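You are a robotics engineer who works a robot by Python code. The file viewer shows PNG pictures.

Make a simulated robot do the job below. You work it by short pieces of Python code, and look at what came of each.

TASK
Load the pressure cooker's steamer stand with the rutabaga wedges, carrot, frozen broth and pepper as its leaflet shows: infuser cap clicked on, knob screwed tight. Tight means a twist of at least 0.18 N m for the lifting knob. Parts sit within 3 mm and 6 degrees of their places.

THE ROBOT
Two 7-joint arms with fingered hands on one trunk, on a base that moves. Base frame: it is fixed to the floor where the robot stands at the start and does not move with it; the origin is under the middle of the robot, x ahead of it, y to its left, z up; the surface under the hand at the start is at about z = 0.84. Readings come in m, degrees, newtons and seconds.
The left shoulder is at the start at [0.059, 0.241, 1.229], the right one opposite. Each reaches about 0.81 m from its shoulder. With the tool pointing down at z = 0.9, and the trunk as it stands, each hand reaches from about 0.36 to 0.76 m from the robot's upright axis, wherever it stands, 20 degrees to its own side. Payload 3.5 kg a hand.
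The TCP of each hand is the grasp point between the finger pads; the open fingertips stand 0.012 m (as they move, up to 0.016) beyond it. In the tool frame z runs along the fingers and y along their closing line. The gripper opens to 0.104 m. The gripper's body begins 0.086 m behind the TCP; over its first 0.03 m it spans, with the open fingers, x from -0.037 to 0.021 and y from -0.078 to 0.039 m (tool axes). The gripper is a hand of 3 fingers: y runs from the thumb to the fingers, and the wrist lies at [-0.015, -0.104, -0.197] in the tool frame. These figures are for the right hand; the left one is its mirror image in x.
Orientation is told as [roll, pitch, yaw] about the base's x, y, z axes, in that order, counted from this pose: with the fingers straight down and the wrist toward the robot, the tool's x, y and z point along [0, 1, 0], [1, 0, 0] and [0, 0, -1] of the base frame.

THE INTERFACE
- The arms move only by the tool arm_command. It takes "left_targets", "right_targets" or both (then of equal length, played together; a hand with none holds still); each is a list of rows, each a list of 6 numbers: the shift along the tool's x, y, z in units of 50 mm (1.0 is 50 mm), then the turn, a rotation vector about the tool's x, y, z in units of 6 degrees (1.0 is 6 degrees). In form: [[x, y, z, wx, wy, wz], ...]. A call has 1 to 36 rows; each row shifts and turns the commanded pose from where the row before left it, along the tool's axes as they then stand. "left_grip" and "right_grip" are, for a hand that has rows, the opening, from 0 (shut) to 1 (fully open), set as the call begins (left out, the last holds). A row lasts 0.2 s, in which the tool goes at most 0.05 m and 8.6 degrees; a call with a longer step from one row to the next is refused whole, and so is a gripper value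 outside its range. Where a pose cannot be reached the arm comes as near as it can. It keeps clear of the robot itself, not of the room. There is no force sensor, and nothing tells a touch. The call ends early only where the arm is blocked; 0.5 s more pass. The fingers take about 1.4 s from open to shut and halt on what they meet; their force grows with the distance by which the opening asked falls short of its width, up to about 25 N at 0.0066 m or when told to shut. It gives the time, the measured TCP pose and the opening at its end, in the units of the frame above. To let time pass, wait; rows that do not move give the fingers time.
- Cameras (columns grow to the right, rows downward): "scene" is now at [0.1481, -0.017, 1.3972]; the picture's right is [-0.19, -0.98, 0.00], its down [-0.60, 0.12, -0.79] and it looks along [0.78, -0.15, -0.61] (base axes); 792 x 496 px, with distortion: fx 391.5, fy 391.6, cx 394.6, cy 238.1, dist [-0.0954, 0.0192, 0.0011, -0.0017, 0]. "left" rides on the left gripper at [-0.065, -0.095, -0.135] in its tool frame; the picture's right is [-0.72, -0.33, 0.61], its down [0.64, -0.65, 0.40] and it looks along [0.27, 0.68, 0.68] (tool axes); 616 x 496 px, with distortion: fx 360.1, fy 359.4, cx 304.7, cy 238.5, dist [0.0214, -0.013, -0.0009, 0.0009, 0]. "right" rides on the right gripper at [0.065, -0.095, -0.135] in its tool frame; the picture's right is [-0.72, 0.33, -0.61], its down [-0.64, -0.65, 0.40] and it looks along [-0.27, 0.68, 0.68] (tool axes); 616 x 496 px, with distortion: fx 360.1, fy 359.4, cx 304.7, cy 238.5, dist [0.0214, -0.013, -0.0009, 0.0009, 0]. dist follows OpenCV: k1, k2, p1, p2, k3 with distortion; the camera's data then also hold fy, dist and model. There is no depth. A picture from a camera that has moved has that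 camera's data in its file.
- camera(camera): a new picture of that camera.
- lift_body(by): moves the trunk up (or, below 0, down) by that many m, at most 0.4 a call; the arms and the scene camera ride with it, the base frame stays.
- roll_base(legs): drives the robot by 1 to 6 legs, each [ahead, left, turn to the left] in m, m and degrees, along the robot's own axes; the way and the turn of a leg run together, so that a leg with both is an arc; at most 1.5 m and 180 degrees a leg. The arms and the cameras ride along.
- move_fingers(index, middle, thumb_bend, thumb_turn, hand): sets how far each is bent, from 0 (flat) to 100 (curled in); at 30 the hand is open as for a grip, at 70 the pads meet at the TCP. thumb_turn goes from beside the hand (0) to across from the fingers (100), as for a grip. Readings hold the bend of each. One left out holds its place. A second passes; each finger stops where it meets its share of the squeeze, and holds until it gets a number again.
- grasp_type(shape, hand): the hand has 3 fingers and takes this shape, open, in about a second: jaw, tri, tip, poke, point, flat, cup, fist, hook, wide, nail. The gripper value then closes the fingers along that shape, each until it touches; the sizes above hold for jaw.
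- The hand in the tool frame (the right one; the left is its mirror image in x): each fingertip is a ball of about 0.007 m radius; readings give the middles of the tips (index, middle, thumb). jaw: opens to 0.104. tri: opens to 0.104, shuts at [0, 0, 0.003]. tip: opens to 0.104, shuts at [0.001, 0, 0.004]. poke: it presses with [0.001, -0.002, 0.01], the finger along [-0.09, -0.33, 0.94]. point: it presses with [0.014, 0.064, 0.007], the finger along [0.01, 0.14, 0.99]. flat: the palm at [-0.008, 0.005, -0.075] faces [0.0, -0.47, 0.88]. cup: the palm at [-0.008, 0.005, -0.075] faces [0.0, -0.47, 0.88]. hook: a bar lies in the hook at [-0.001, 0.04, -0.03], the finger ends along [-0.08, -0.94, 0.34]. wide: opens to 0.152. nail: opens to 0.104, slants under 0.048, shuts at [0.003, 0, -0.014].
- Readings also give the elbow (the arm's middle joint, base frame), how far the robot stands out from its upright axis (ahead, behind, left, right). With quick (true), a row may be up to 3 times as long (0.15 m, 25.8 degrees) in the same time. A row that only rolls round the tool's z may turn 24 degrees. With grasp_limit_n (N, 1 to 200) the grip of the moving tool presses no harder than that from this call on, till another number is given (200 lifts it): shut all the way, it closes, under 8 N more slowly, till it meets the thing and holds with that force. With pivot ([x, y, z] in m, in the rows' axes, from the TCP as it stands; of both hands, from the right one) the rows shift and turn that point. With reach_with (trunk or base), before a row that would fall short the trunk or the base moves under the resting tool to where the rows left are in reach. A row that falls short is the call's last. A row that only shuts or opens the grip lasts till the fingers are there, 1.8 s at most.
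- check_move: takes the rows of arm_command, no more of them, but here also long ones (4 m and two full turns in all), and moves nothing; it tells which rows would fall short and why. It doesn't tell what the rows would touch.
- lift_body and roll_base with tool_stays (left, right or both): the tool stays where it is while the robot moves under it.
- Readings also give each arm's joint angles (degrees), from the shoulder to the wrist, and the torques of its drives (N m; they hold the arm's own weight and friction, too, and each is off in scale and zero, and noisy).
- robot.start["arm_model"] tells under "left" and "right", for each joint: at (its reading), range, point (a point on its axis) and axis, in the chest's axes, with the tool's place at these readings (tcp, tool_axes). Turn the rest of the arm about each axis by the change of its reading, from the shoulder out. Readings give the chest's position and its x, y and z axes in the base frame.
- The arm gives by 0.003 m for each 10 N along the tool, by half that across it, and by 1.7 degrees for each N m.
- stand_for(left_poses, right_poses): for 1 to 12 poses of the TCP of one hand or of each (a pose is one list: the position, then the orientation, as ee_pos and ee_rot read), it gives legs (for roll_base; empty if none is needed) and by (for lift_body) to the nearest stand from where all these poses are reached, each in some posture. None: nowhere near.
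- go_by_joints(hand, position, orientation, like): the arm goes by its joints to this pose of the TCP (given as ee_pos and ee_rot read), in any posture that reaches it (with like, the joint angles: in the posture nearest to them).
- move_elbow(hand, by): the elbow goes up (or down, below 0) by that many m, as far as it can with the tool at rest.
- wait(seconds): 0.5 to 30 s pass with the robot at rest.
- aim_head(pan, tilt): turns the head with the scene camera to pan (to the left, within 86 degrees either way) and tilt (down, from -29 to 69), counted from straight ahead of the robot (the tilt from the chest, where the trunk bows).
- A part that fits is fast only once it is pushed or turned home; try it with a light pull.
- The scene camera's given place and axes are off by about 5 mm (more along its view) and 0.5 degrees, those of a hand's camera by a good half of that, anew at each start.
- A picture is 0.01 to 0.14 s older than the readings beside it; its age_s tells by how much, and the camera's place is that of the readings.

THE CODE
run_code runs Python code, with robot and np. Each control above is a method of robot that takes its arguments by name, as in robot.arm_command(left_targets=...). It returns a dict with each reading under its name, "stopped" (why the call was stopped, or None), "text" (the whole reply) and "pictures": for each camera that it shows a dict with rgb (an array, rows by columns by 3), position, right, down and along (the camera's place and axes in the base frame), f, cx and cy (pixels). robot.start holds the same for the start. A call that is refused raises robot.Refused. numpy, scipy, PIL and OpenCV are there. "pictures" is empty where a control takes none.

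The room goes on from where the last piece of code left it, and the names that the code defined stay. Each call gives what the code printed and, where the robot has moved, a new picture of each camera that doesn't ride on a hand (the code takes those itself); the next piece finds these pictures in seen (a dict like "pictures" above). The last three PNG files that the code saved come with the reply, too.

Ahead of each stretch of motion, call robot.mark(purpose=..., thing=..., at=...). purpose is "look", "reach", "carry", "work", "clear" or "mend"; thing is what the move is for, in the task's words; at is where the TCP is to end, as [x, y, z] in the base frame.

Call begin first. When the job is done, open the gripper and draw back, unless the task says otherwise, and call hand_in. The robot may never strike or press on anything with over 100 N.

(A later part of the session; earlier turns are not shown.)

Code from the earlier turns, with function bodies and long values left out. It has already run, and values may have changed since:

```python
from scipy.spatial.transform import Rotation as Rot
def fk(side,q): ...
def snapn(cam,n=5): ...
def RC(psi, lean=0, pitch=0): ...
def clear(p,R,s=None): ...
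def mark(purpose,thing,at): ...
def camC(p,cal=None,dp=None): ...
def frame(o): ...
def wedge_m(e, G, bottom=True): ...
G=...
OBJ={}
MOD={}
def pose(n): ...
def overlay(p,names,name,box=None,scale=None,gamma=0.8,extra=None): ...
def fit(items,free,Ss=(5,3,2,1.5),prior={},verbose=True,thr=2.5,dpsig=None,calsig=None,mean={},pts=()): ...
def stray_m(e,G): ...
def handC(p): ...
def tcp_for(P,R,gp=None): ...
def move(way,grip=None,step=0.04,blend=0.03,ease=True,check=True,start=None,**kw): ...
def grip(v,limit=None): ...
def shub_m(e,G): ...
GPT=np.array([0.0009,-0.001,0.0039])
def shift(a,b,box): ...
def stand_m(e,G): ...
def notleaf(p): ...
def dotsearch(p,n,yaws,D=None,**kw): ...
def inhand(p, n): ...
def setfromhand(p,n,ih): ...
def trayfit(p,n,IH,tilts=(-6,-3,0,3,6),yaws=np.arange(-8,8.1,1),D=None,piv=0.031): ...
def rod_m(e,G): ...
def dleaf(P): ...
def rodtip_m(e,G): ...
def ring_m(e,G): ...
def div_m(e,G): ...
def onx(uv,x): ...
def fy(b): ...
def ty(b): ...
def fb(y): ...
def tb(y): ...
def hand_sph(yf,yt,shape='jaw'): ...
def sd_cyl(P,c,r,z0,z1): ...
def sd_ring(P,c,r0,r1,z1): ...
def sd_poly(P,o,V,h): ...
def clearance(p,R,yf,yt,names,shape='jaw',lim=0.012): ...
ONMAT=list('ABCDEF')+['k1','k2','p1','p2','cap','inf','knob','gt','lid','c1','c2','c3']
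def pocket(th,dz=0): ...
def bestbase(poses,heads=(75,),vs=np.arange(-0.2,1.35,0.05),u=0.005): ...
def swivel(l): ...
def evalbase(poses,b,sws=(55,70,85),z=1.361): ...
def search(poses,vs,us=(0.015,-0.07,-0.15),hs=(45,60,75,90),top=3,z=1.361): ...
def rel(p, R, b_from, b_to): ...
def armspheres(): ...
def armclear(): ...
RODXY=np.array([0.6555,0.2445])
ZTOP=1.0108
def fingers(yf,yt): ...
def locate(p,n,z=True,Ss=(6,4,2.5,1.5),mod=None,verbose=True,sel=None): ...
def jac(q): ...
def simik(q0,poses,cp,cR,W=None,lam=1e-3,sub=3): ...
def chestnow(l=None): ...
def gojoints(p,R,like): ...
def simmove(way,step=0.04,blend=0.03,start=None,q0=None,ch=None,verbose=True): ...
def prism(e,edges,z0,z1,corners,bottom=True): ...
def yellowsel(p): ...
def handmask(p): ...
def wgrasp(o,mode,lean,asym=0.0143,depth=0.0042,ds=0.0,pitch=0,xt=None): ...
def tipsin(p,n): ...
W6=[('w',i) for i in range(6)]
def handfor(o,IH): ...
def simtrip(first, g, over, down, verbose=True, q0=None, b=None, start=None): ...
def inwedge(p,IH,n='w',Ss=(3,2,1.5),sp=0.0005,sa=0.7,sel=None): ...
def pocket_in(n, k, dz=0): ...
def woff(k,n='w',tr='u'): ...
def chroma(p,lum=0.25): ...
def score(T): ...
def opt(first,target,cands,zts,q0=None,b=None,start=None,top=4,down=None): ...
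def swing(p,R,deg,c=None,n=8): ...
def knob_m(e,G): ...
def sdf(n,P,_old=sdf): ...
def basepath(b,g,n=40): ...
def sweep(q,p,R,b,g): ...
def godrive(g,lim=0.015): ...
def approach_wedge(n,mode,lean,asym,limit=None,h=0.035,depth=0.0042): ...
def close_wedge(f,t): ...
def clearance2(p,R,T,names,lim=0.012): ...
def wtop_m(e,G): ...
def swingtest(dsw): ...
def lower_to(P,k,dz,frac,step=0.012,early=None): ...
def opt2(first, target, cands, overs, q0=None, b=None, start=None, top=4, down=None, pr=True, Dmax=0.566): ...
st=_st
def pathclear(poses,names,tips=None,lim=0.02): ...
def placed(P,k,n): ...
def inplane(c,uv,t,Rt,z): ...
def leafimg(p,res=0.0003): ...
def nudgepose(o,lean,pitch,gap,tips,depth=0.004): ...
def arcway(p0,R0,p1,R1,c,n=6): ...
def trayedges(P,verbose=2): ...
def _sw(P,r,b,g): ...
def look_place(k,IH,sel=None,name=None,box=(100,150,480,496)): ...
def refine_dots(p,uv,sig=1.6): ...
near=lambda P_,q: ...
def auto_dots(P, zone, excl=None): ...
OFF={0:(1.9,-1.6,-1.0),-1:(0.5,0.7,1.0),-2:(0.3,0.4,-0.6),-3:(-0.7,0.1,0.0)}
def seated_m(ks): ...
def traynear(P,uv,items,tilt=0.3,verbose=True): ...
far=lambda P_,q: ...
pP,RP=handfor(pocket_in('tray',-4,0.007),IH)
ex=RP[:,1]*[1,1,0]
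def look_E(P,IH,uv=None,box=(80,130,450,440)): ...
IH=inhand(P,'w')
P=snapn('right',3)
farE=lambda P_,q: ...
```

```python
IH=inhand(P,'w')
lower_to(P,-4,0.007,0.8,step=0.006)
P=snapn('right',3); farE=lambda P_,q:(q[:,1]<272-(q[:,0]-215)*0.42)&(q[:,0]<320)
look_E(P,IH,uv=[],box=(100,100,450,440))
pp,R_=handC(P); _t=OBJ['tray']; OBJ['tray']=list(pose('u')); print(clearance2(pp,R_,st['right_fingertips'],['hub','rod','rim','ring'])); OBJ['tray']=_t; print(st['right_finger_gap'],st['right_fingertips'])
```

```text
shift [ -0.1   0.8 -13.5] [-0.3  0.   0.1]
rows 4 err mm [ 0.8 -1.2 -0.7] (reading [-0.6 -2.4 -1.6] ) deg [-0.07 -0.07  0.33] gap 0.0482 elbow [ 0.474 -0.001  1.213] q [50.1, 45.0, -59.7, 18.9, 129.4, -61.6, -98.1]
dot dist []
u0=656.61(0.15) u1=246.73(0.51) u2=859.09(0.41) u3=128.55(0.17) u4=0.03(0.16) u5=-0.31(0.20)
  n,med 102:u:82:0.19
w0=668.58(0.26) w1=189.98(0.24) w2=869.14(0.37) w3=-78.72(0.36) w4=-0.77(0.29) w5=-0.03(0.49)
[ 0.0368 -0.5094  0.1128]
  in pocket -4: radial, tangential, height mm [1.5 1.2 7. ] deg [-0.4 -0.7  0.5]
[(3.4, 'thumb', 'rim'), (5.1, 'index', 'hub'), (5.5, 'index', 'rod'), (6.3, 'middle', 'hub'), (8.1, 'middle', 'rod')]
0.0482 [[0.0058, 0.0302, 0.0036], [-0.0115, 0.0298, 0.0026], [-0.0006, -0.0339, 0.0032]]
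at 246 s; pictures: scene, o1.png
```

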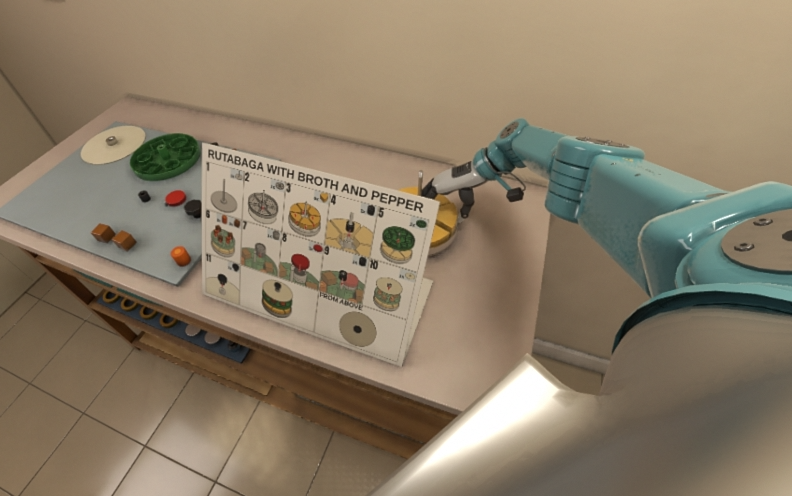

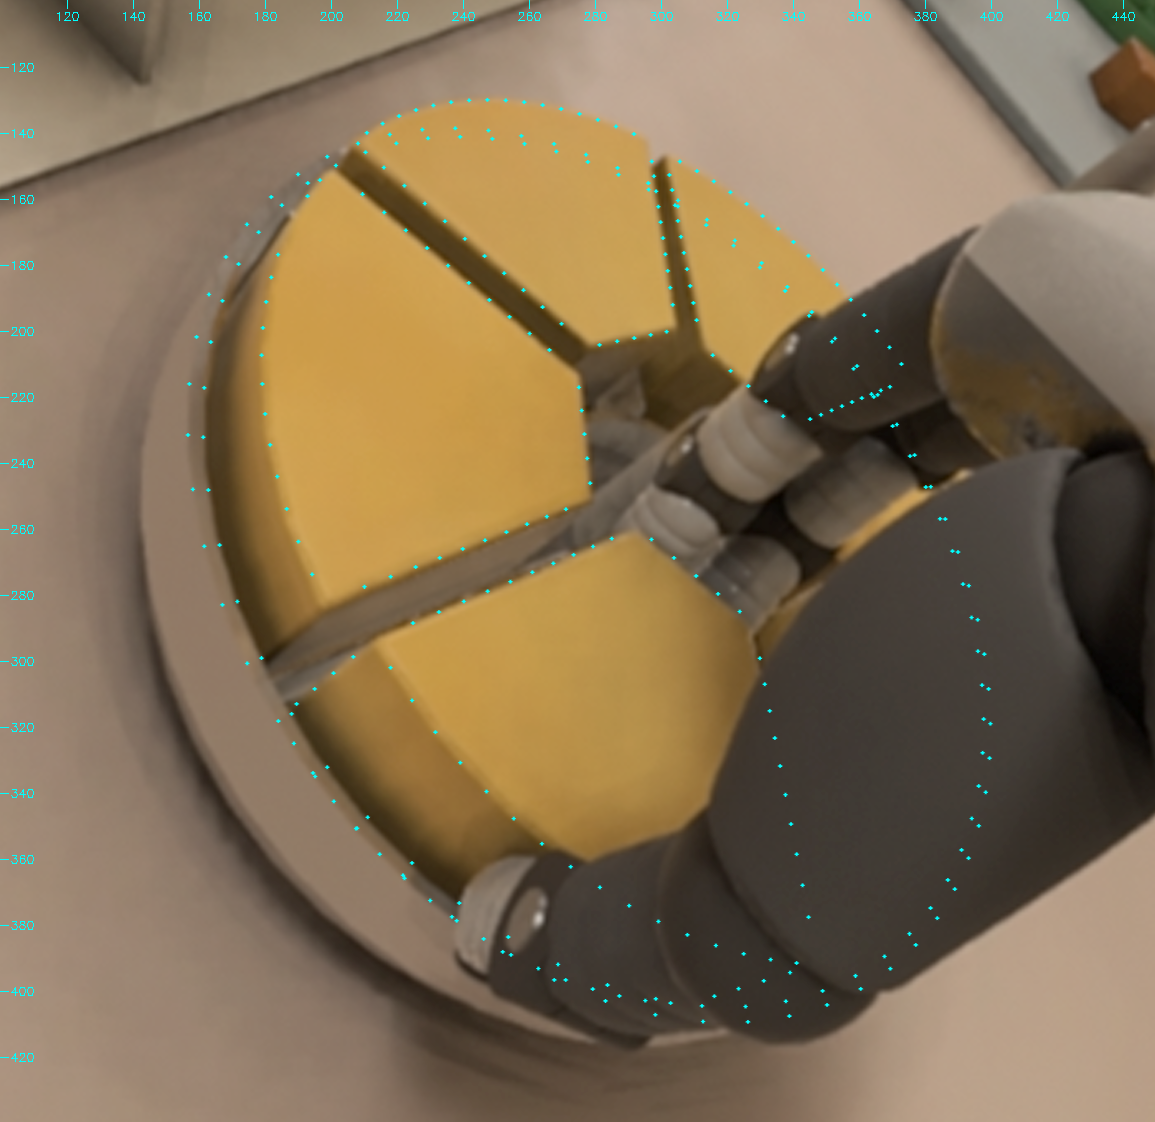

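```python
IH=inhand(P,'w')
lower_to(P,-4,0.0052,1.0,step=0.006)
P=snapn('right',3); look_E(P,IH,uv=[],box=(100,100,450,440)); print(st['right_finger_gap'],st['right_fingertips'])
```

```text
shift [-1.5  0.9 -1.8] [ 0.8 -0.3 -0.5]
rows 2 err mm [0.5 0.4 2.1] (reading [ 0.1 -0.4  1. ] ) deg [ 0.01 -0.01  0.16] gap 0.0486 elbow [ 0.469 -0.007  1.212] q [49.0, 45.8, -59.1, 20.9, 129.9, -60.4, -98.0]
dot dist []
u0=656.09(0.15) u1=247.25(0.52) u2=860.58(0.42) u3=128.47(0.17) u4=0.17(0.16) u5=-0.25(0.19)
  n,med 103:u:83:0.17
w0=667.67(0.25) w1=191.29(0.25) w2=869.24(0.34) w3=-78.94(0.37) w4=-0.32(0.28) w5=-0.15(0.47)
[ 0.1218 -0.3772  0.1163]
  in pocket -4: radial, tangential, height mm [0.6 1.  5.8] deg [-0.2 -0.5  0.3]
0.0486 [[0.0057, 0.0293, 0.0038], [-0.0115, 0.0298, 0.0026], [0.0004, -0.0349, 0.0027]]
at 247 s; pictures: scene, o1.png
```

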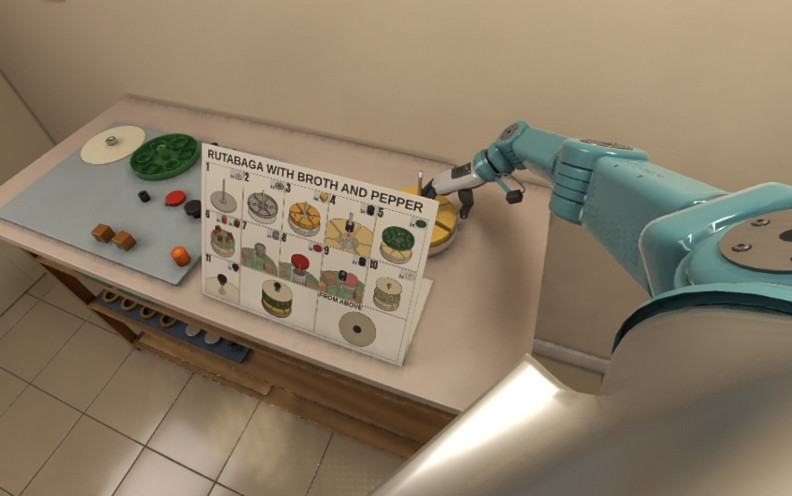

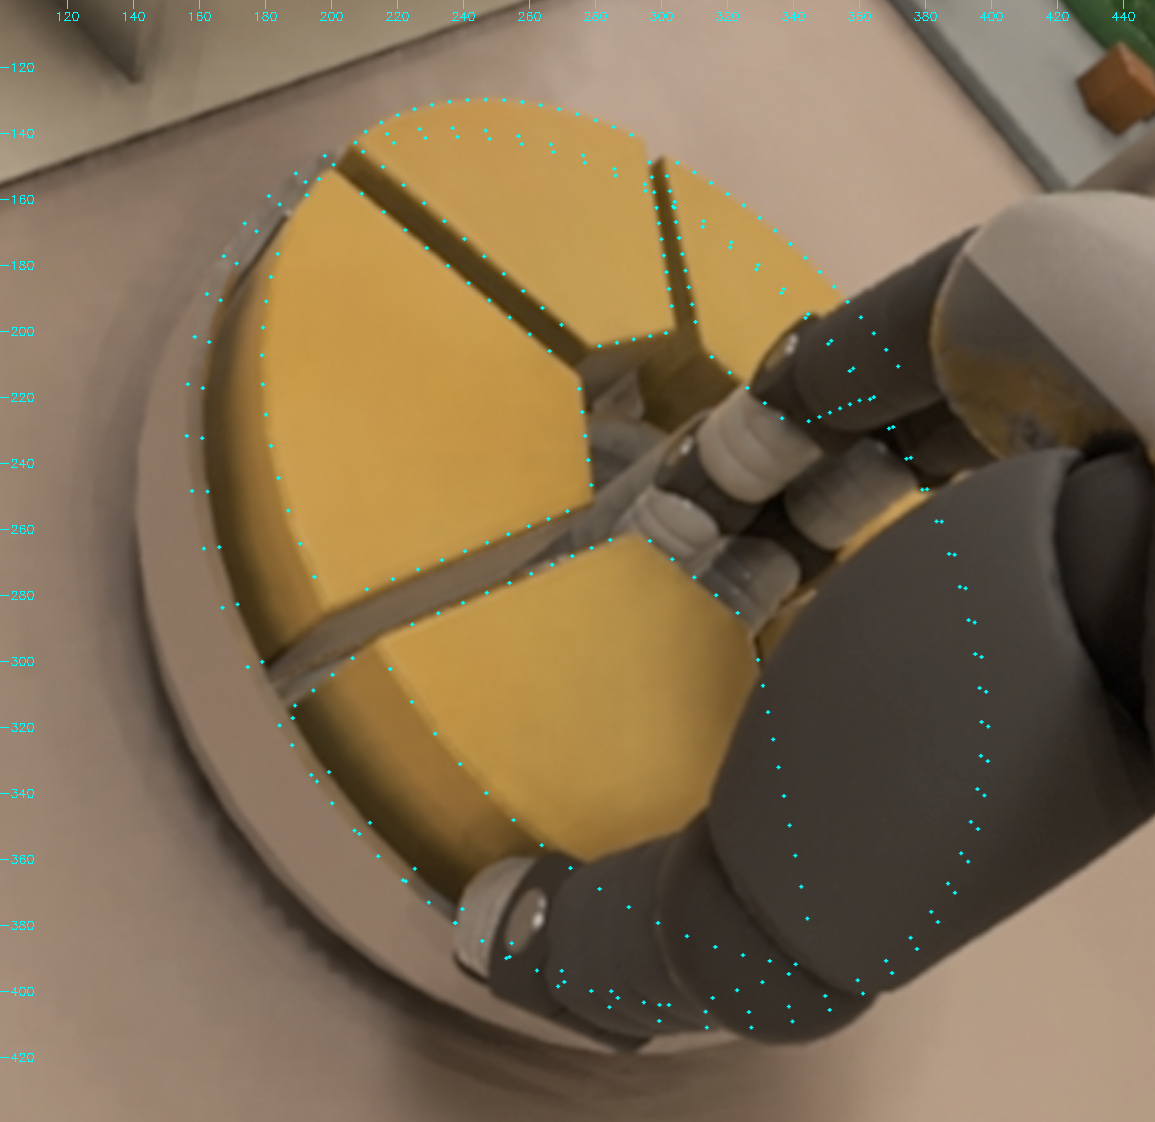

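```python
pp,R_=handC(P); mark('clear','rutabaga wedge',pp)
grip(0.575)
P=snapn('right',3); traynear(P,[],[(seated_m([0,-1,-5]),farE)],verbose=2)
placed(P,-4,'E'); tipsin(P,'E')
overlay(P,[('E',wtop_m),'u',('u',seated_m([0,-1,-5]))],'o1.png',box=(100,100,450,440),scale=3.3)
```

```text
gap 0.0592 bend [49.0, 49.0, 46.0, 100.0] tips [[0.0056, 0.0356, 0.0043], [-0.0125, 0.0348, 0.0032], [-0.0003, -0.0389, 0.0028]]
dot dist []
u0=656.62(0.15) u1=248.27(0.53) u2=859.87(0.42) u3=128.38(0.17) u4=0.05(0.16) u5=-0.23(0.19)
  in pocket -4: radial, tangential, height mm [ 0.8  1.  -0. ] deg [ 0.  0. -1.]
  tips in part frame [[-37.9, -7.8, 29.6], [-37.2, 10.3, 30.2], [36.4, -1.0, 24.1]]
at 248 s; pictures: scene, o1.png
```

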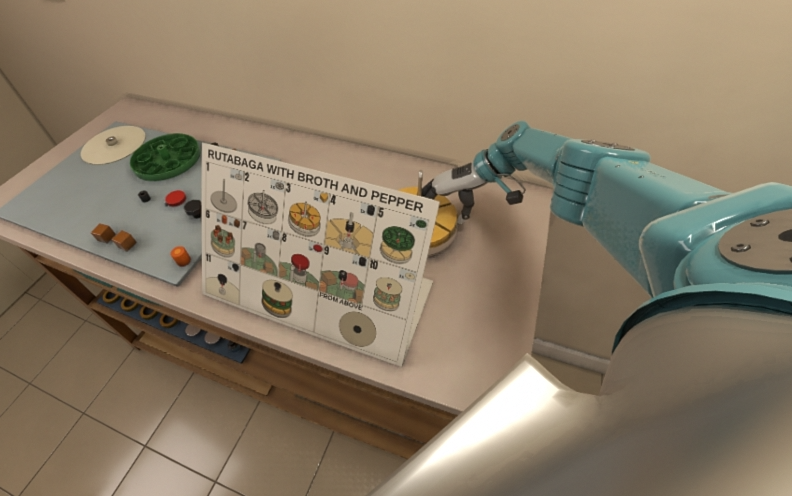

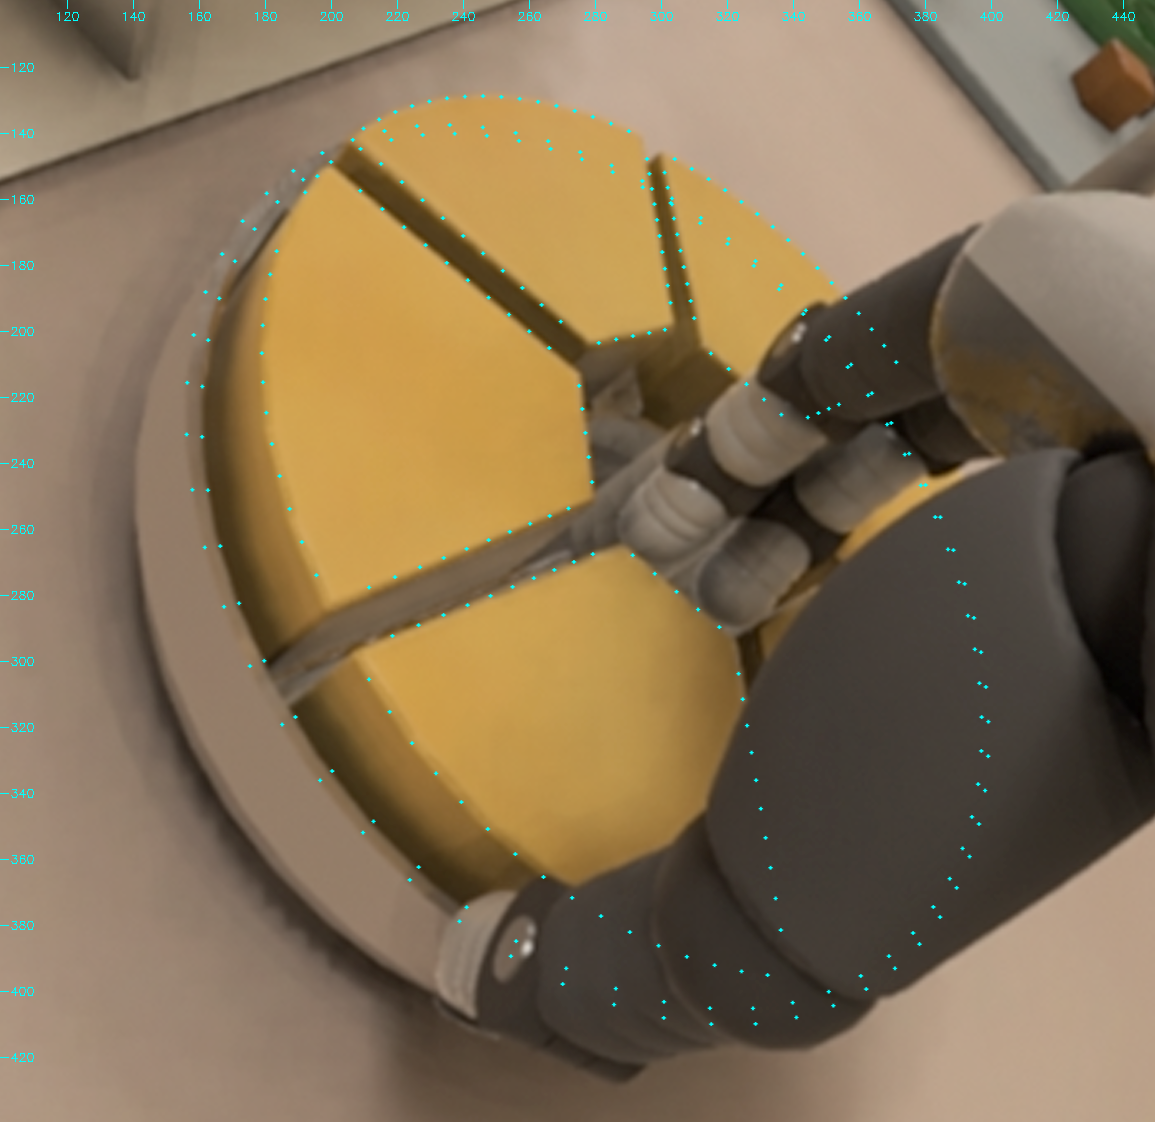

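```python
ONMAT.remove('E'); OFF[-4]=(0.8,1.0,-0.5); PE3=P
OBJ['tray']=[0.6558,0.2468,0.8588,128.6,0,0]
def seatpose(k,tr='tray'):
    t,R=frame(pocket_in(tr,k)); o=pocket_in(tr,k); o[:3]=t+R@np.array([OFF[k][0],OFF[k][1],0])*1e-3; o[3]+=OFF[k][2]; return list(o)
for n,k in (('B',0),('A',-1),('F',-2),('C',-3),('E',-4),('D',-5)): OBJ[n]=seatpose(k)
tips=np.array(st['right_fingertips']); pp,R_=handC(P)
def bpose(tr,psi,lean,pitch,back=0.004):
    R=RC(psi,lean,pitch); c=pose(tr)[:3]; tip=c+np.array([-0.0762,0.0571,0])+back*np.array([np.cos(np.radians(psi)),np.sin(np.radians(psi)),0]); tip[2]=c[2]+0.003+0.0286-0.004
    return tip-R@tips[1],R
for psi in(102,110):
  for lean in (0,8,14):
    pN,RN=bpose('tray',psi,lean,14)
    way=[(pp+[0,0,0.022],R_),(pp+[-0.03,0.0,0.04],R_),(pN+[-0.004,-0.02,0.03],RN),(pN+[0,0,0.016],RN),(pN,RN)]
    a=simmove(way,step=0.03,blend=0.012,start=(pp,R_)); print(psi,lean,pathclear(a['poses'][2:],['rod','hub','B','A','D','rim'],lim=0.012))
```

```text
sim q [ 58.  48. -80.  59.  95. -46. -42.] err 0.0001 margin 19 (j4) leaf 0.002 wall 0.134 q2max 62 dq 17 elb [ 0.49 -0.    1.24]
102 0 [(-3.3, ('middle', 'rod')), (3.6, ('body', 'rod')), (6.3, ('middle', 'B')), (7.6, ('middle', 'rim')), (9.8, ('thumb', 'B')), (10.4, ('thumb', 'D')), (10.8, ('index', 'rod'))]
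sim q [ 59.  43. -78.  46. 105. -55. -51.] err 0.0001 margin 19 (j4) leaf 0.018 wall 0.134 q2max 62 dq 17 elb [0.48 0.02 1.23]
102 8 [(-3.1, ('middle', 'rod')), (0.1, ('body', 'rod')), (6.4, ('middle', 'B')), (7.9, ('middle', 'rim')), (11.4, ('thumb', 'B')), (11.8, ('index', 'rod'))]
sim q [ 60.  36. -76.  30. 110. -63. -59.] err 0.0000 margin 19 (j4) leaf 0.033 wall 0.134 q2max 61 dq 18 elb [0.46 0.06 1.23]
102 14 [(-2.7, ('body', 'rod')), (-2.6, ('middle', 'rod')), (6.5, ('middle', 'B')), (8.2, ('middle', 'rim'))]
sim q [ 58.  46. -78.  54.  99. -51. -55.] err 0.0000 margin 19 (j4) leaf 0.016 wall 0.134 q2max 62 dq 18 elb [0.48 0.01 1.23]
110 0 [(-3.0, ('middle', 'rod')), (4.3, ('body', 'rod')), (6.6, ('middle', 'B')), (7.9, ('middle', 'rim')), (10.1, ('thumb', 'B')), (10.2, ('thumb', 'D'))]
sim q [ 60.  39. -76.  38. 107. -60. -63.] err 0.0000 margin 19 (j4) leaf 0.026 wall 0.134 q2max 61 dq 18 elb [0.47 0.04 1.23]
110 8 [(-2.8, ('middle', 'rod')), (0.4, ('body', 'rod')), (6.7, ('middle', 'B')), (8.1, ('middle', 'rim')), (11.7, ('thumb', 'B')), (12.0, ('thumb', 'D'))]
sim q [ 62.  30. -70.  18. 106. -70. -71.] err 0.0043 margin 15 (j4) leaf 0.030 wall 0.134 q2max 61 dq 21 elb [0.45 0.09 1.23]
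110 14 [(-3.1, ('middle', 'rod')), (-0.4, ('body', 'rod')), (6.8, ('middle', 'B')), (8.2, ('middle', 'rim')), (11.5, ('index', 'rod'))]
at 248 s; pictures: none, as the robot has not moved
```

```python
pN,RN=bpose('tray',108,7,13)
Rm=RC(103,3,0)
way=[(pp+[0,-0.001,0.02],R_),(pp+[-0.012,-0.016,0.036],R_),(pp+[-0.062,-0.010,0.04],Rm),(pN+[-0.004,-0.015,0.026],RN),(pN+[0,0,0.016],RN)]
a=simmove(way+[(pN,RN)],step=0.03,blend=0.012,start=(pp,R_)); print(pathclear(a['poses'][2:],['rod','hub','B','A','D','E','rim'],lim=0.015))
cp,cR=chestnow()
for q,(p,R) in list(zip(a['Q'],a['poses']))[::2]:
    pts=fk('right',q)[2]@cR.T+cp; print(p.round(3),'hand',clear(p,R)[0],'arm',clear(p,R,dict(wr=pts[5],elb=pts[3],sh=pts[1]))[0],pts[5].round(3),pts[3].round(3))
```

```text
sim q [ 58.  41. -75.  43. 105. -58. -60.] err 0.0001 margin 19 (j4) leaf 0.026 wall 0.134 q2max 65 dq 16 elb [0.47 0.03 1.23]
[(6.6, ('middle', 'B')), (8.0, ('middle', 'rim')), (9.3, ('middle', 'rod')), (10.1, ('thumb', 'B')), (10.3, ('thumb', 'D'))]
[0.666 0.194 0.893] hand 0.121 arm 0.121 [0.706 0.077 1.08 ] [ 0.475 -0.009  1.213]
[0.655 0.181 0.926] hand 0.116 arm 0.116 [0.695 0.064 1.113] [ 0.488 -0.078  1.236]
[0.607 0.186 0.933] hand 0.067 arm 0.067 [0.655 0.089 1.129] [ 0.493 -0.1    1.256]
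[0.585 0.23  0.928] hand 0.038 arm 0.038 [0.638 0.167 1.136] [ 0.495 -0.045  1.249]
[0.577 0.272 0.911] hand 0.027 arm 0.027 [0.632 0.229 1.123] [0.479 0.023 1.235]
at 248 s; pictures: none, as the robot has not moved
```

```python
mark('mend','rutabaga wedge',pN)
move(way,step=0.03,blend=0.012,start=(pp,R_))
P=snapn('right',3); OBJ['u']=list(OBJ['tray'])
overlay(P,['u',('u',seated_m([0,-1,-2,-3,-4,-5])),('u',shub_m)],'o1.png',box=(150,150,550,496),scale=3); PB0=P
```

```text
rows 8 err mm [-2.3  1.  -2.1] (reading [-3.4 -0.6 -2.7] ) deg [-0.16  0.17  0.56] gap 0.0604 elbow [0.477 0.021 1.237] q [59.4, 43.6, -75.7, 47.2, 104.3, -58.4, -56.9]
at 250 s; pictures: scene, o1.png
```

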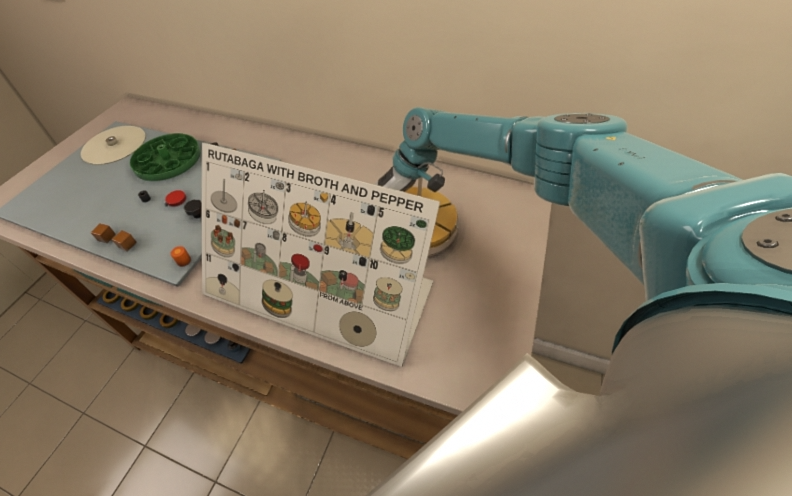

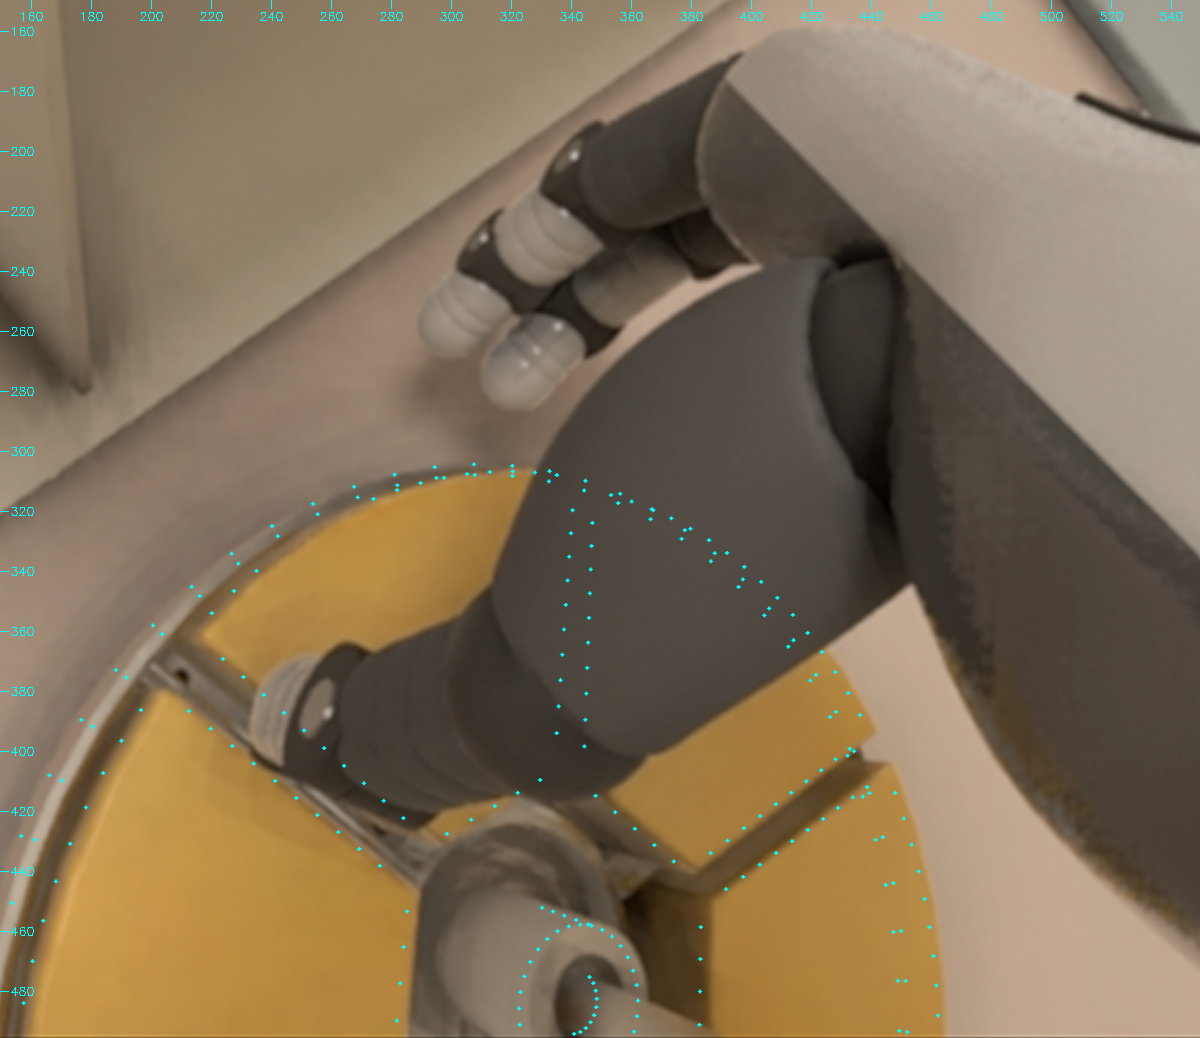

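```python
def look_B(P,name='o1.png'):
    fit([(P,'u',seated_m([-1,-2,-5])),(P,'u',shub_m),(P,'u',stray_m,lambda P_,q:q[:,0]<280)],[('u',i) for i in range(6)],Ss=(5,3,2,1.5),prior={('u',0):0.002,('u',1):0.002,('u',2):0.001,('u',3):0.7,('u',4):0.3,('u',5):0.3},mean={('u',4):0,('u',5):0},verbose=True)
    OBJ['B']=seatpose(0,'u'); fit([(P,'B',wtop_m)],[('B',0),('B',1),('B',3)],Ss=(4,3,2,1.5),verbose=False); woff(0,'B')
    pp,R_=handC(P); print('middle tip rel. centre',((pp+R_@np.array(P['st']['right_fingertips'][1])-pose('u')[:3])*1000).round(1)); tipsin(P,'B')
    overlay(P,['u',('u',seated_m([-1,-2,-5])),('B',wtop_m),('u',shub_m)],name,box=(130,220,500,496),scale=3.4)
look_B(P)
tips=np.array(st['right_fingertips']); pN,RN=bpose('u',108,7,13); print((pN-handC(P)[0])*1000)
move([(pN,RN)],step=0.012,start=handC(P))
P=snapn('right',3); look_B(P)
```

```text
u0=656.54(0.14) u1=248.12(0.15) u2=859.43(0.21) u3=128.49(0.11) u4=-0.03(0.19) u5=0.13(0.21)
  n,med 105:u:52:0.56 105:u:29:0.12 105:u:21:0.16
  in pocket 0: radial, tangential, height mm [ 1.8 -0.9 -0. ] deg [ 0.   0.  -0.3]
middle tip rel. centre [-83.2  62.1  40.1]
  tips in part frame [[54.4, -19.9, 38.3], [41.0, -30.0, 36.9], [4.3, 33.4, 56.1]]
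[  5.3935  -1.2784 -12.5774]
rows 3 err mm [ 0.5 -0.2  1.3] (reading [-0.6 -3.9  2.1] ) deg [-0.12  0.13 -0.05] gap 0.0604 elbow [0.475 0.031 1.228] q [58.7, 41.4, -74.7, 41.9, 105.2, -58.5, -60.3]
u0=656.07(0.13) u1=248.16(0.13) u2=858.51(0.18) u3=129.17(0.10) u4=-0.11(0.19) u5=0.21(0.19)
  n,med 106:u:42:0.37 106:u:33:0.17 106:u:24:0.24
  in pocket 0: radial, tangential, height mm [ 1.7 -1.6  0. ] deg [-0.  -0.  -1.1]
middle tip rel. centre [-76.5  60.6  29.7]
  tips in part frame [[47.8, -20.7, 27.8], [34.3, -30.7, 26.5], [-1.9, 33.0, 45.5]]
at 251 s; pictures: scene, o1.png
```

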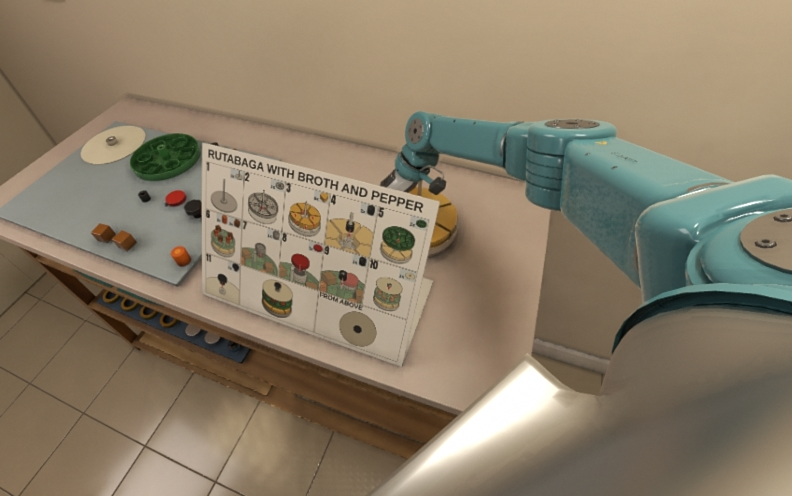

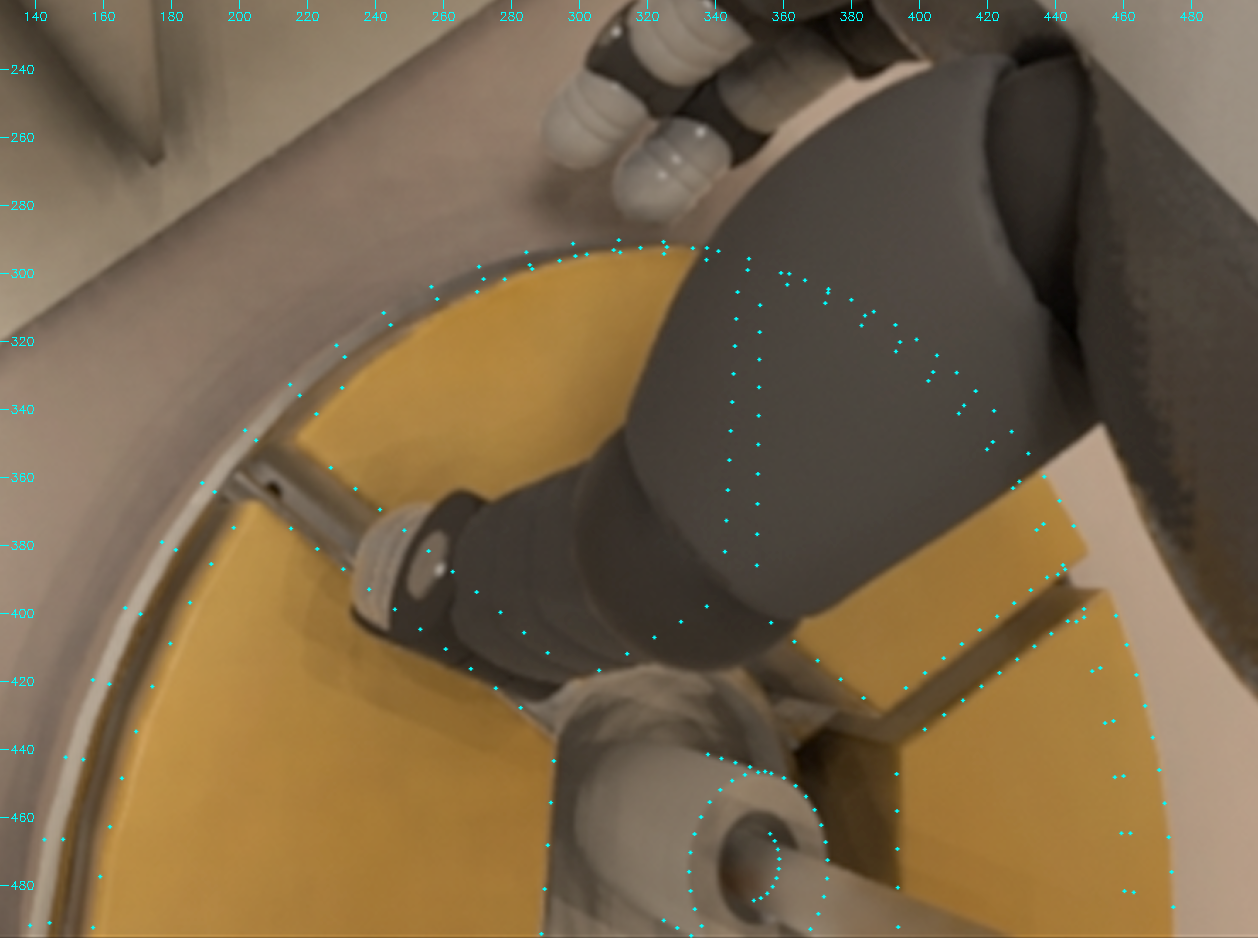

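```python
grip(0.435)
P=snapn('right',3); look_B(P)
```

```text
gap 0.0437 bend [53.0, 52.0, 55.0, 100.0] tips [[0.0062, 0.029, 0.004], [-0.0113, 0.0299, 0.004], [0.0005, -0.0301, 0.0028]]
u0=655.93(0.13) u1=248.08(0.14) u2=858.59(0.19) u3=129.30(0.09) u4=-0.08(0.19) u5=0.20(0.20)
  n,med 107:u:46:0.41 107:u:33:0.18 107:u:22:0.16
  in pocket 0: radial, tangential, height mm [ 1.3 -1.   0. ] deg [-0.  -0.   1.5]
middle tip rel. centre [-73.9  54.4  31. ]
  tips in part frame [[42.9, -17.7, 30.1], [28.9, -27.9, 27.8], [5.2, 26.1, 43.9]]
at 252 s; pictures: scene, o1.png
```

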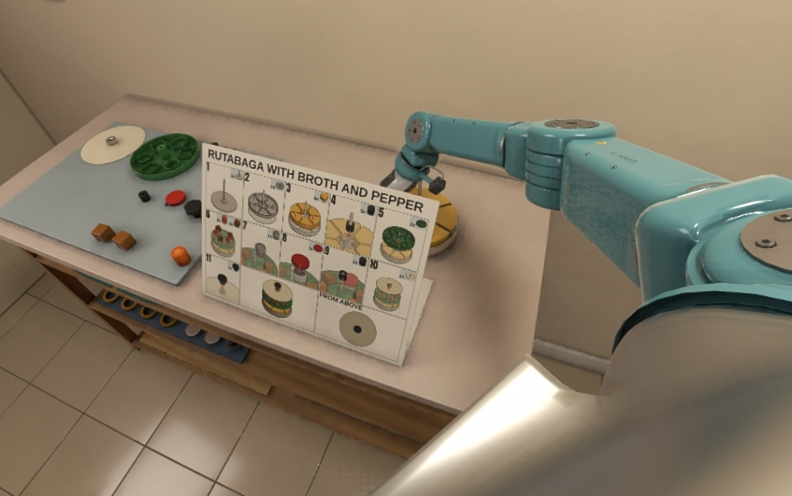

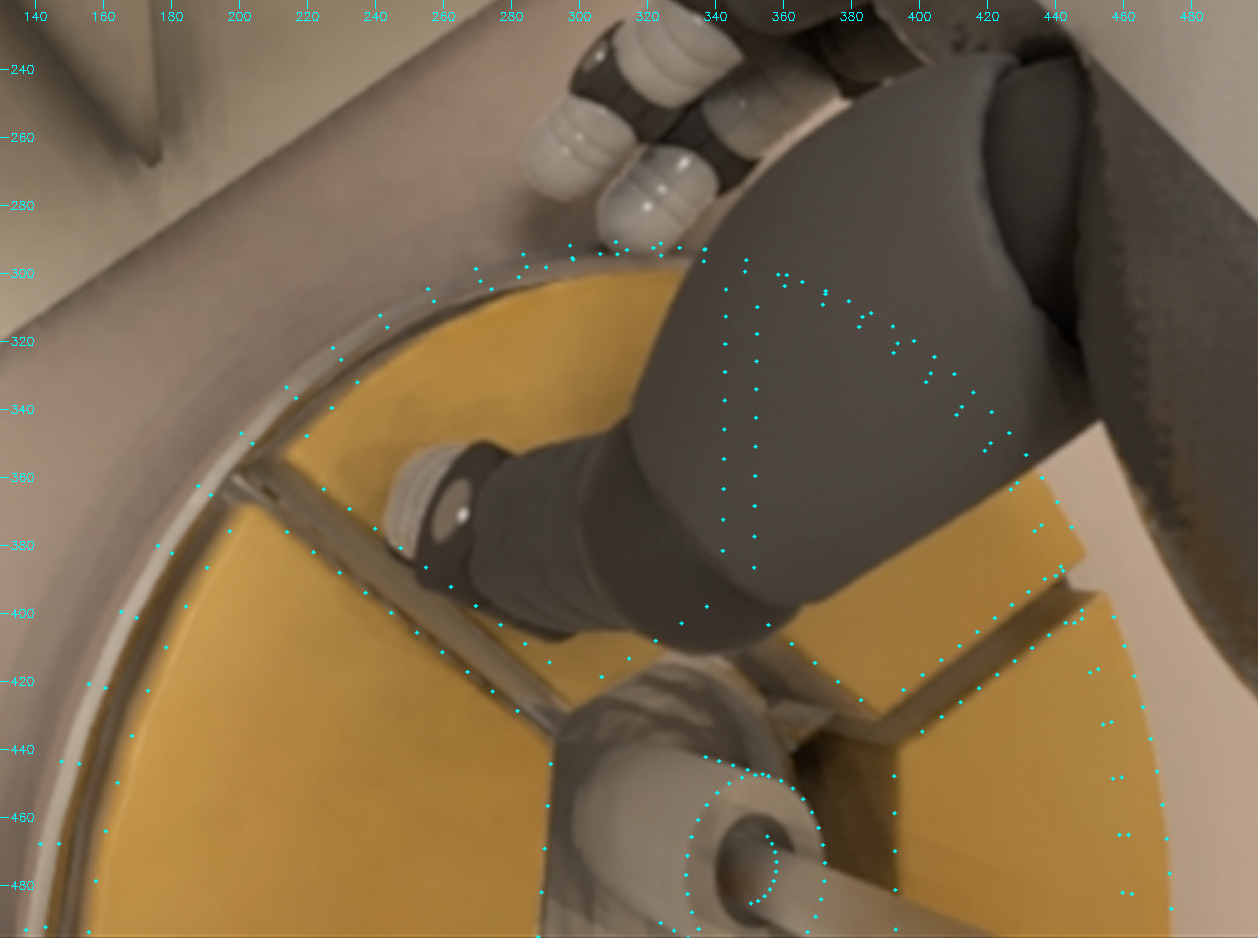

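```python
c=camC(P); t,Rt=frame(pocket_in('u',0)); print(inplane(c,[(212.5,354.5),(297.5,427.5),(320,299),(280,305.5),(320,412)],t,Rt,0.0286))
OBJ['B']=list(pocket_in('u',0)); OBJ['B'][3]+=1
fit([(chroma(P,lum=0.4),'B',wtop_m)],[('B',0),('B',1),('B',3)],Ss=(4,3,2),verbose=False); woff(0,'B')
fit([(P,'B',wtop_m)],[('B',0),('B',1),('B',3)],Ss=(2,1.5),verbose=False); woff(0,'B')
overlay(P,[('B',wtop_m)],'o1.png',box=(180,270,370,450),scale=6)
```

```text
[[ 18.7  39.3  28.6]
 [-28.1  13.9  28.6]
 [ 22.6 -24.2  28.6]
 [ 27.6  -0.6  28.6]
 [-27.6   0.3  28.6]]
  in pocket 0: radial, tangential, height mm [-0.4  0.8 -0. ] deg [-0. -0. -2.]
  in pocket 0: radial, tangential, height mm [-0.9  0.1  0. ] deg [-0.   0.  -3.1]
at 252 s; pictures: o1.png
```

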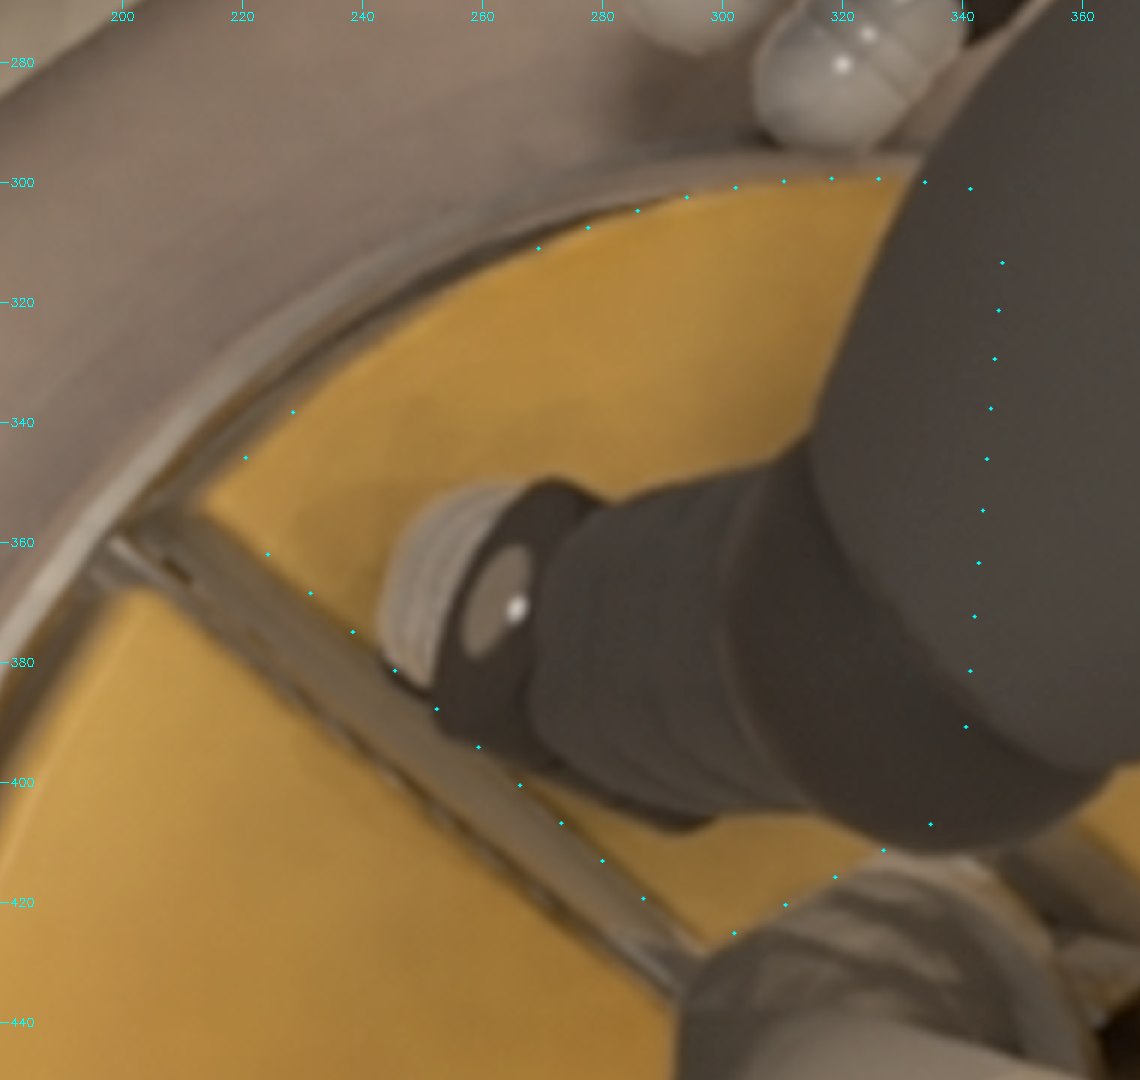

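```python
OFF[0]=(-0.3,0.6,-2.0); OBJ['B']=seatpose(0)
print(GPT); print(RODXY,ZTOP,MOD.keys())
pp,R_=handC(P); ex=R_[:,1]*[1,1,0]
first=[(pp+[0,0,0.015]+0.003*ex,R_),(pp+[0,0,0.16]+0.003*ex,R_)]
HELD=[0.03]
for psi in (30,45):
    RS=RC(psi,30); pS=tcp_for(np.r_[pose('p1')[:2],G['zm']+0.0125],RS,GPT)
    oS=opt2(first,(pS,RS),[(u,v,h) for u in(0.015,-0.08) for v in(0.55,0.65,0.75) for h in(45,57,70)],[(1.18,None,0),(1.18,60,20,0.08,0)],start=(pp,R_),top=4)
```

```text
[ 0.0009 -0.001   0.0039]
[0.6555 0.2445] 1.0108 dict_keys(['A', 'B', 'C', 'D', 'E', 'F', 'st', 'gt', 'lid', 'k1', 'k2', 'p1', 'p2', 'cap', 'inf', 'c1', 'c2', 'c3', 'st7', 'st8', 'st_old', 't', 'stand', 'u', 'tray', 'q0', 'q1', 'q2', 'q3', 'q4', 'w', 'knob'])
0.79 g [-0.08  0.75 45.  ] over (1.18, 60, 20, 0.08, 0) m 39 leaf 0.029 wall 0.170 rod 0.164 err 0.0000 q2 65 dq 20 q [ 47.  51. -85.  67.  53.  -6.  66.]
0.78 g [-0.08  0.75 45.  ] over (1.18, None, 0) m 38 leaf 0.029 wall 0.204 rod 0.183 err 0.0000 q2 74 dq 12 q [ 48.  51. -86.  67.  50.  -5.  69.]
0.75 g [-0.08  0.65 45.  ] over (1.18, None, 0) m 39 leaf 0.028 wall 0.204 rod 0.242 err 0.0000 q2 58 dq 12 q [ 57.  33. -95.  50.  69.  -6.  58.]
0.71 g [-0.08  0.65 45.  ] over (1.18, 60, 20, 0.08, 0) m 37 leaf 0.028 wall 0.190 rod 0.227 err 0.0001 q2 53 dq 17 q [ 56.  33. -94.  50.  69.  -7.  57.]
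0.59 g [-0.08  0.75 45.  ] over (1.18, 60, 20, 0.08, 0) m 39 leaf 0.022 wall 0.170 rod 0.164 err 0.0000 q2 62 dq 11 q [ 39.  44. -63.  54. 119. -25. -24.]
0.55 g [-0.08  0.75 45.  ] over (1.18, None, 0) m 39 leaf 0.022 wall 0.204 rod 0.183 err 0.0000 q2 71 dq 12 q [ 39.  44. -63.  54. 119. -25. -25.]
0.38 g [-0.08  0.75 57.  ] over (1.18, 60, 20, 0.08, 0) m 24 leaf 0.018 wall 0.150 rod 0.139 err 0.0000 q2 84 dq 12 q [ 24.  62. -58.  67. 140. -15. -35.]
0.13 g [-0.08  0.75 57.  ] over (1.18, None, 0) m 23 leaf 0.018 wall 0.201 rod 0.151 err 0.0000 q2 93 dq 15 q [ 24.  62. -59.  67. 141. -15. -35.]
at 252 s; pictures: none, as the robot has not moved
```

```python
_score0=score
def score(T):
    Q=np.r_[T['a']['Q'],T['c']['Q']]; return _score0(T)-max(0,22-np.abs(T['c']['Q'][:,5]).min())*0.03-max(0,12-np.abs(Q[:,5]).min())*0.03
for psi in (-10,5,15):
    RS=RC(psi,30); pS=tcp_for(np.r_[pose('p1')[:2],G['zm']+0.0125],RS,GPT)
    print(psi); oS=opt2(first,(pS,RS),[(u,v,h) for u in(-0.05,-0.12) for v in(0.7,0.8,0.9) for h in(30,45,57)],[(1.18,None,0),(1.18,40,20,0.08,0)],start=(pp,R_),top=2)
    T=oS[0]
    for psi2 in (0,15,45):
        RR=RC(psi2,30); pR=tcp_for(np.r_[OBJ['tray'][:2],0.912],RR,GPT)
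        print('   rod',psi2,end=' '); o2=opt2([(pS+[0,0,0.08],RS)],(pR,RR),[(0.015,v,h) for v in(-0.05,0.05,0.15) for h in(40,50,60)],[(1.18,None,0)],q0=T['q'],b=np.array(T['g']),start=(pS,RS),down=[(pR,RR)],top=1)
```

```text
-10
0.73 g [-0.12  0.7  45.  ] over (1.18, 40, 20, 0.08, 0) m 36 leaf 0.029 wall 0.184 rod 0.193 err 0.0000 q2 56 dq 17 q [ 49.  36. -82.  64.   7. -44. 136.]
0.72 g [-0.05  0.8  30.  ] over (1.18, 40, 20, 0.08, 0) m 39 leaf 0.029 wall 0.204 rod 0.251 err 0.0000 q2 54 dq 15 q [ 43.  36. -81.  80.  -0. -48. 131.]
   rod 0 0.14 g [ 0.015 -0.05  50.   ] over (1.18, None, 0) m 36 leaf 0.008 wall 0.183 rod 0.139 err 0.0000 q2 49 dq 8 q [ 56.  34. -81.  59.  18. -40. 121.]
   rod 15 1.14 g [ 0.015 -0.05  50.   ] over (1.18, None, 0) m 36 leaf 0.043 wall 0.179 rod 0.139 err 0.0000 q2 52 dq 8 q [ 57.  36. -82.  54.  33. -24.  97.]
   rod 45 1.07 g [ 0.015  0.05  50.   ] over (1.18, None, 0) m 36 leaf 0.076 wall 0.176 rod 0.139 err 0.0000 q2 68 dq 18 q [ 50.  47. -71.  49. 125. -27. -21.]
5
0.76 g [-0.05  0.7  45.  ] over (1.18, 40, 20, 0.08, 0) m 39 leaf 0.029 wall 0.204 rod 0.195 err 0.0000 q2 60 dq 16 q [ 42.  43. -79.  79.   1. -41. 129.]
0.76 g [-0.12  0.7  45.  ] over (1.18, 40, 20, 0.08, 0) m 39 leaf 0.029 wall 0.183 rod 0.193 err 0.0000 q2 56 dq 18 q [ 46.  39. -78.  62.  11. -28. 118.]
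   rod 0 0.15 g [ 0.015  0.05  40.   ] over (1.18, None, 0) m 42 leaf 0.008 wall 0.183 rod 0.139 err 0.0000 q2 53 dq 7 q [ 53.  36. -78.  67.  17. -38. 114.]
   rod 15 1.14 g [ 0.015  0.05  40.   ] over (1.18, None, 0) m 42 leaf 0.041 wall 0.179 rod 0.139 err 0.0000 q2 55 dq 7 q [ 55.  38. -81.  61.  37. -22.  87.]
   rod 45 1.02 g [ 0.015  0.05  50.   ] over (1.18, None, 0) m 40 leaf 0.041 wall 0.176 rod 0.139 err 0.0000 q2 69 dq 19 q [ 49.  47. -70.  49. 124. -28. -21.]
15
0.76 g [-0.05  0.7  30.  ] over (1.18, 40, 20, 0.08, 0) m 39 leaf 0.029 wall 0.204 rod 0.320 err 0.0000 q2 53 dq 13 q [ 51.  22. -82.  56.  22. -23.  95.]
0.76 g [-0.05  0.8  30.  ] over (1.18, 40, 20, 0.08, 0) m 39 leaf 0.029 wall 0.204 rod 0.252 err 0.0000 q2 54 dq 13 q [ 43.  39. -76.  73.  20. -22.  93.]
   rod 0 0.15 g [ 0.015  0.05  40.   ] over (1.18, None, 0) m 45 leaf 0.008 wall 0.183 rod 0.139 err 0.0000 q2 49 dq 9 q [ 52.  36. -77.  67.  17. -38. 113.]
   rod 15 1.15 g [ 0.015  0.05  40.   ] over (1.18, None, 0) m 45 leaf 0.043 wall 0.179 rod 0.139 err 0.0000 q2 52 dq 9 q [ 55.  38. -81.  61.  37. -22.  87.]
   rod 45 1.04 g [ 0.015  0.05  50.   ] over (1.18, None, 0) m 39 leaf 0.046 wall 0.176 rod 0.139 err 0.0000 q2 68 dq 10 q [ 49.  47. -70.  49. 124. -28. -21.]
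at 252 s; pictures: none, as the robot has not moved
```

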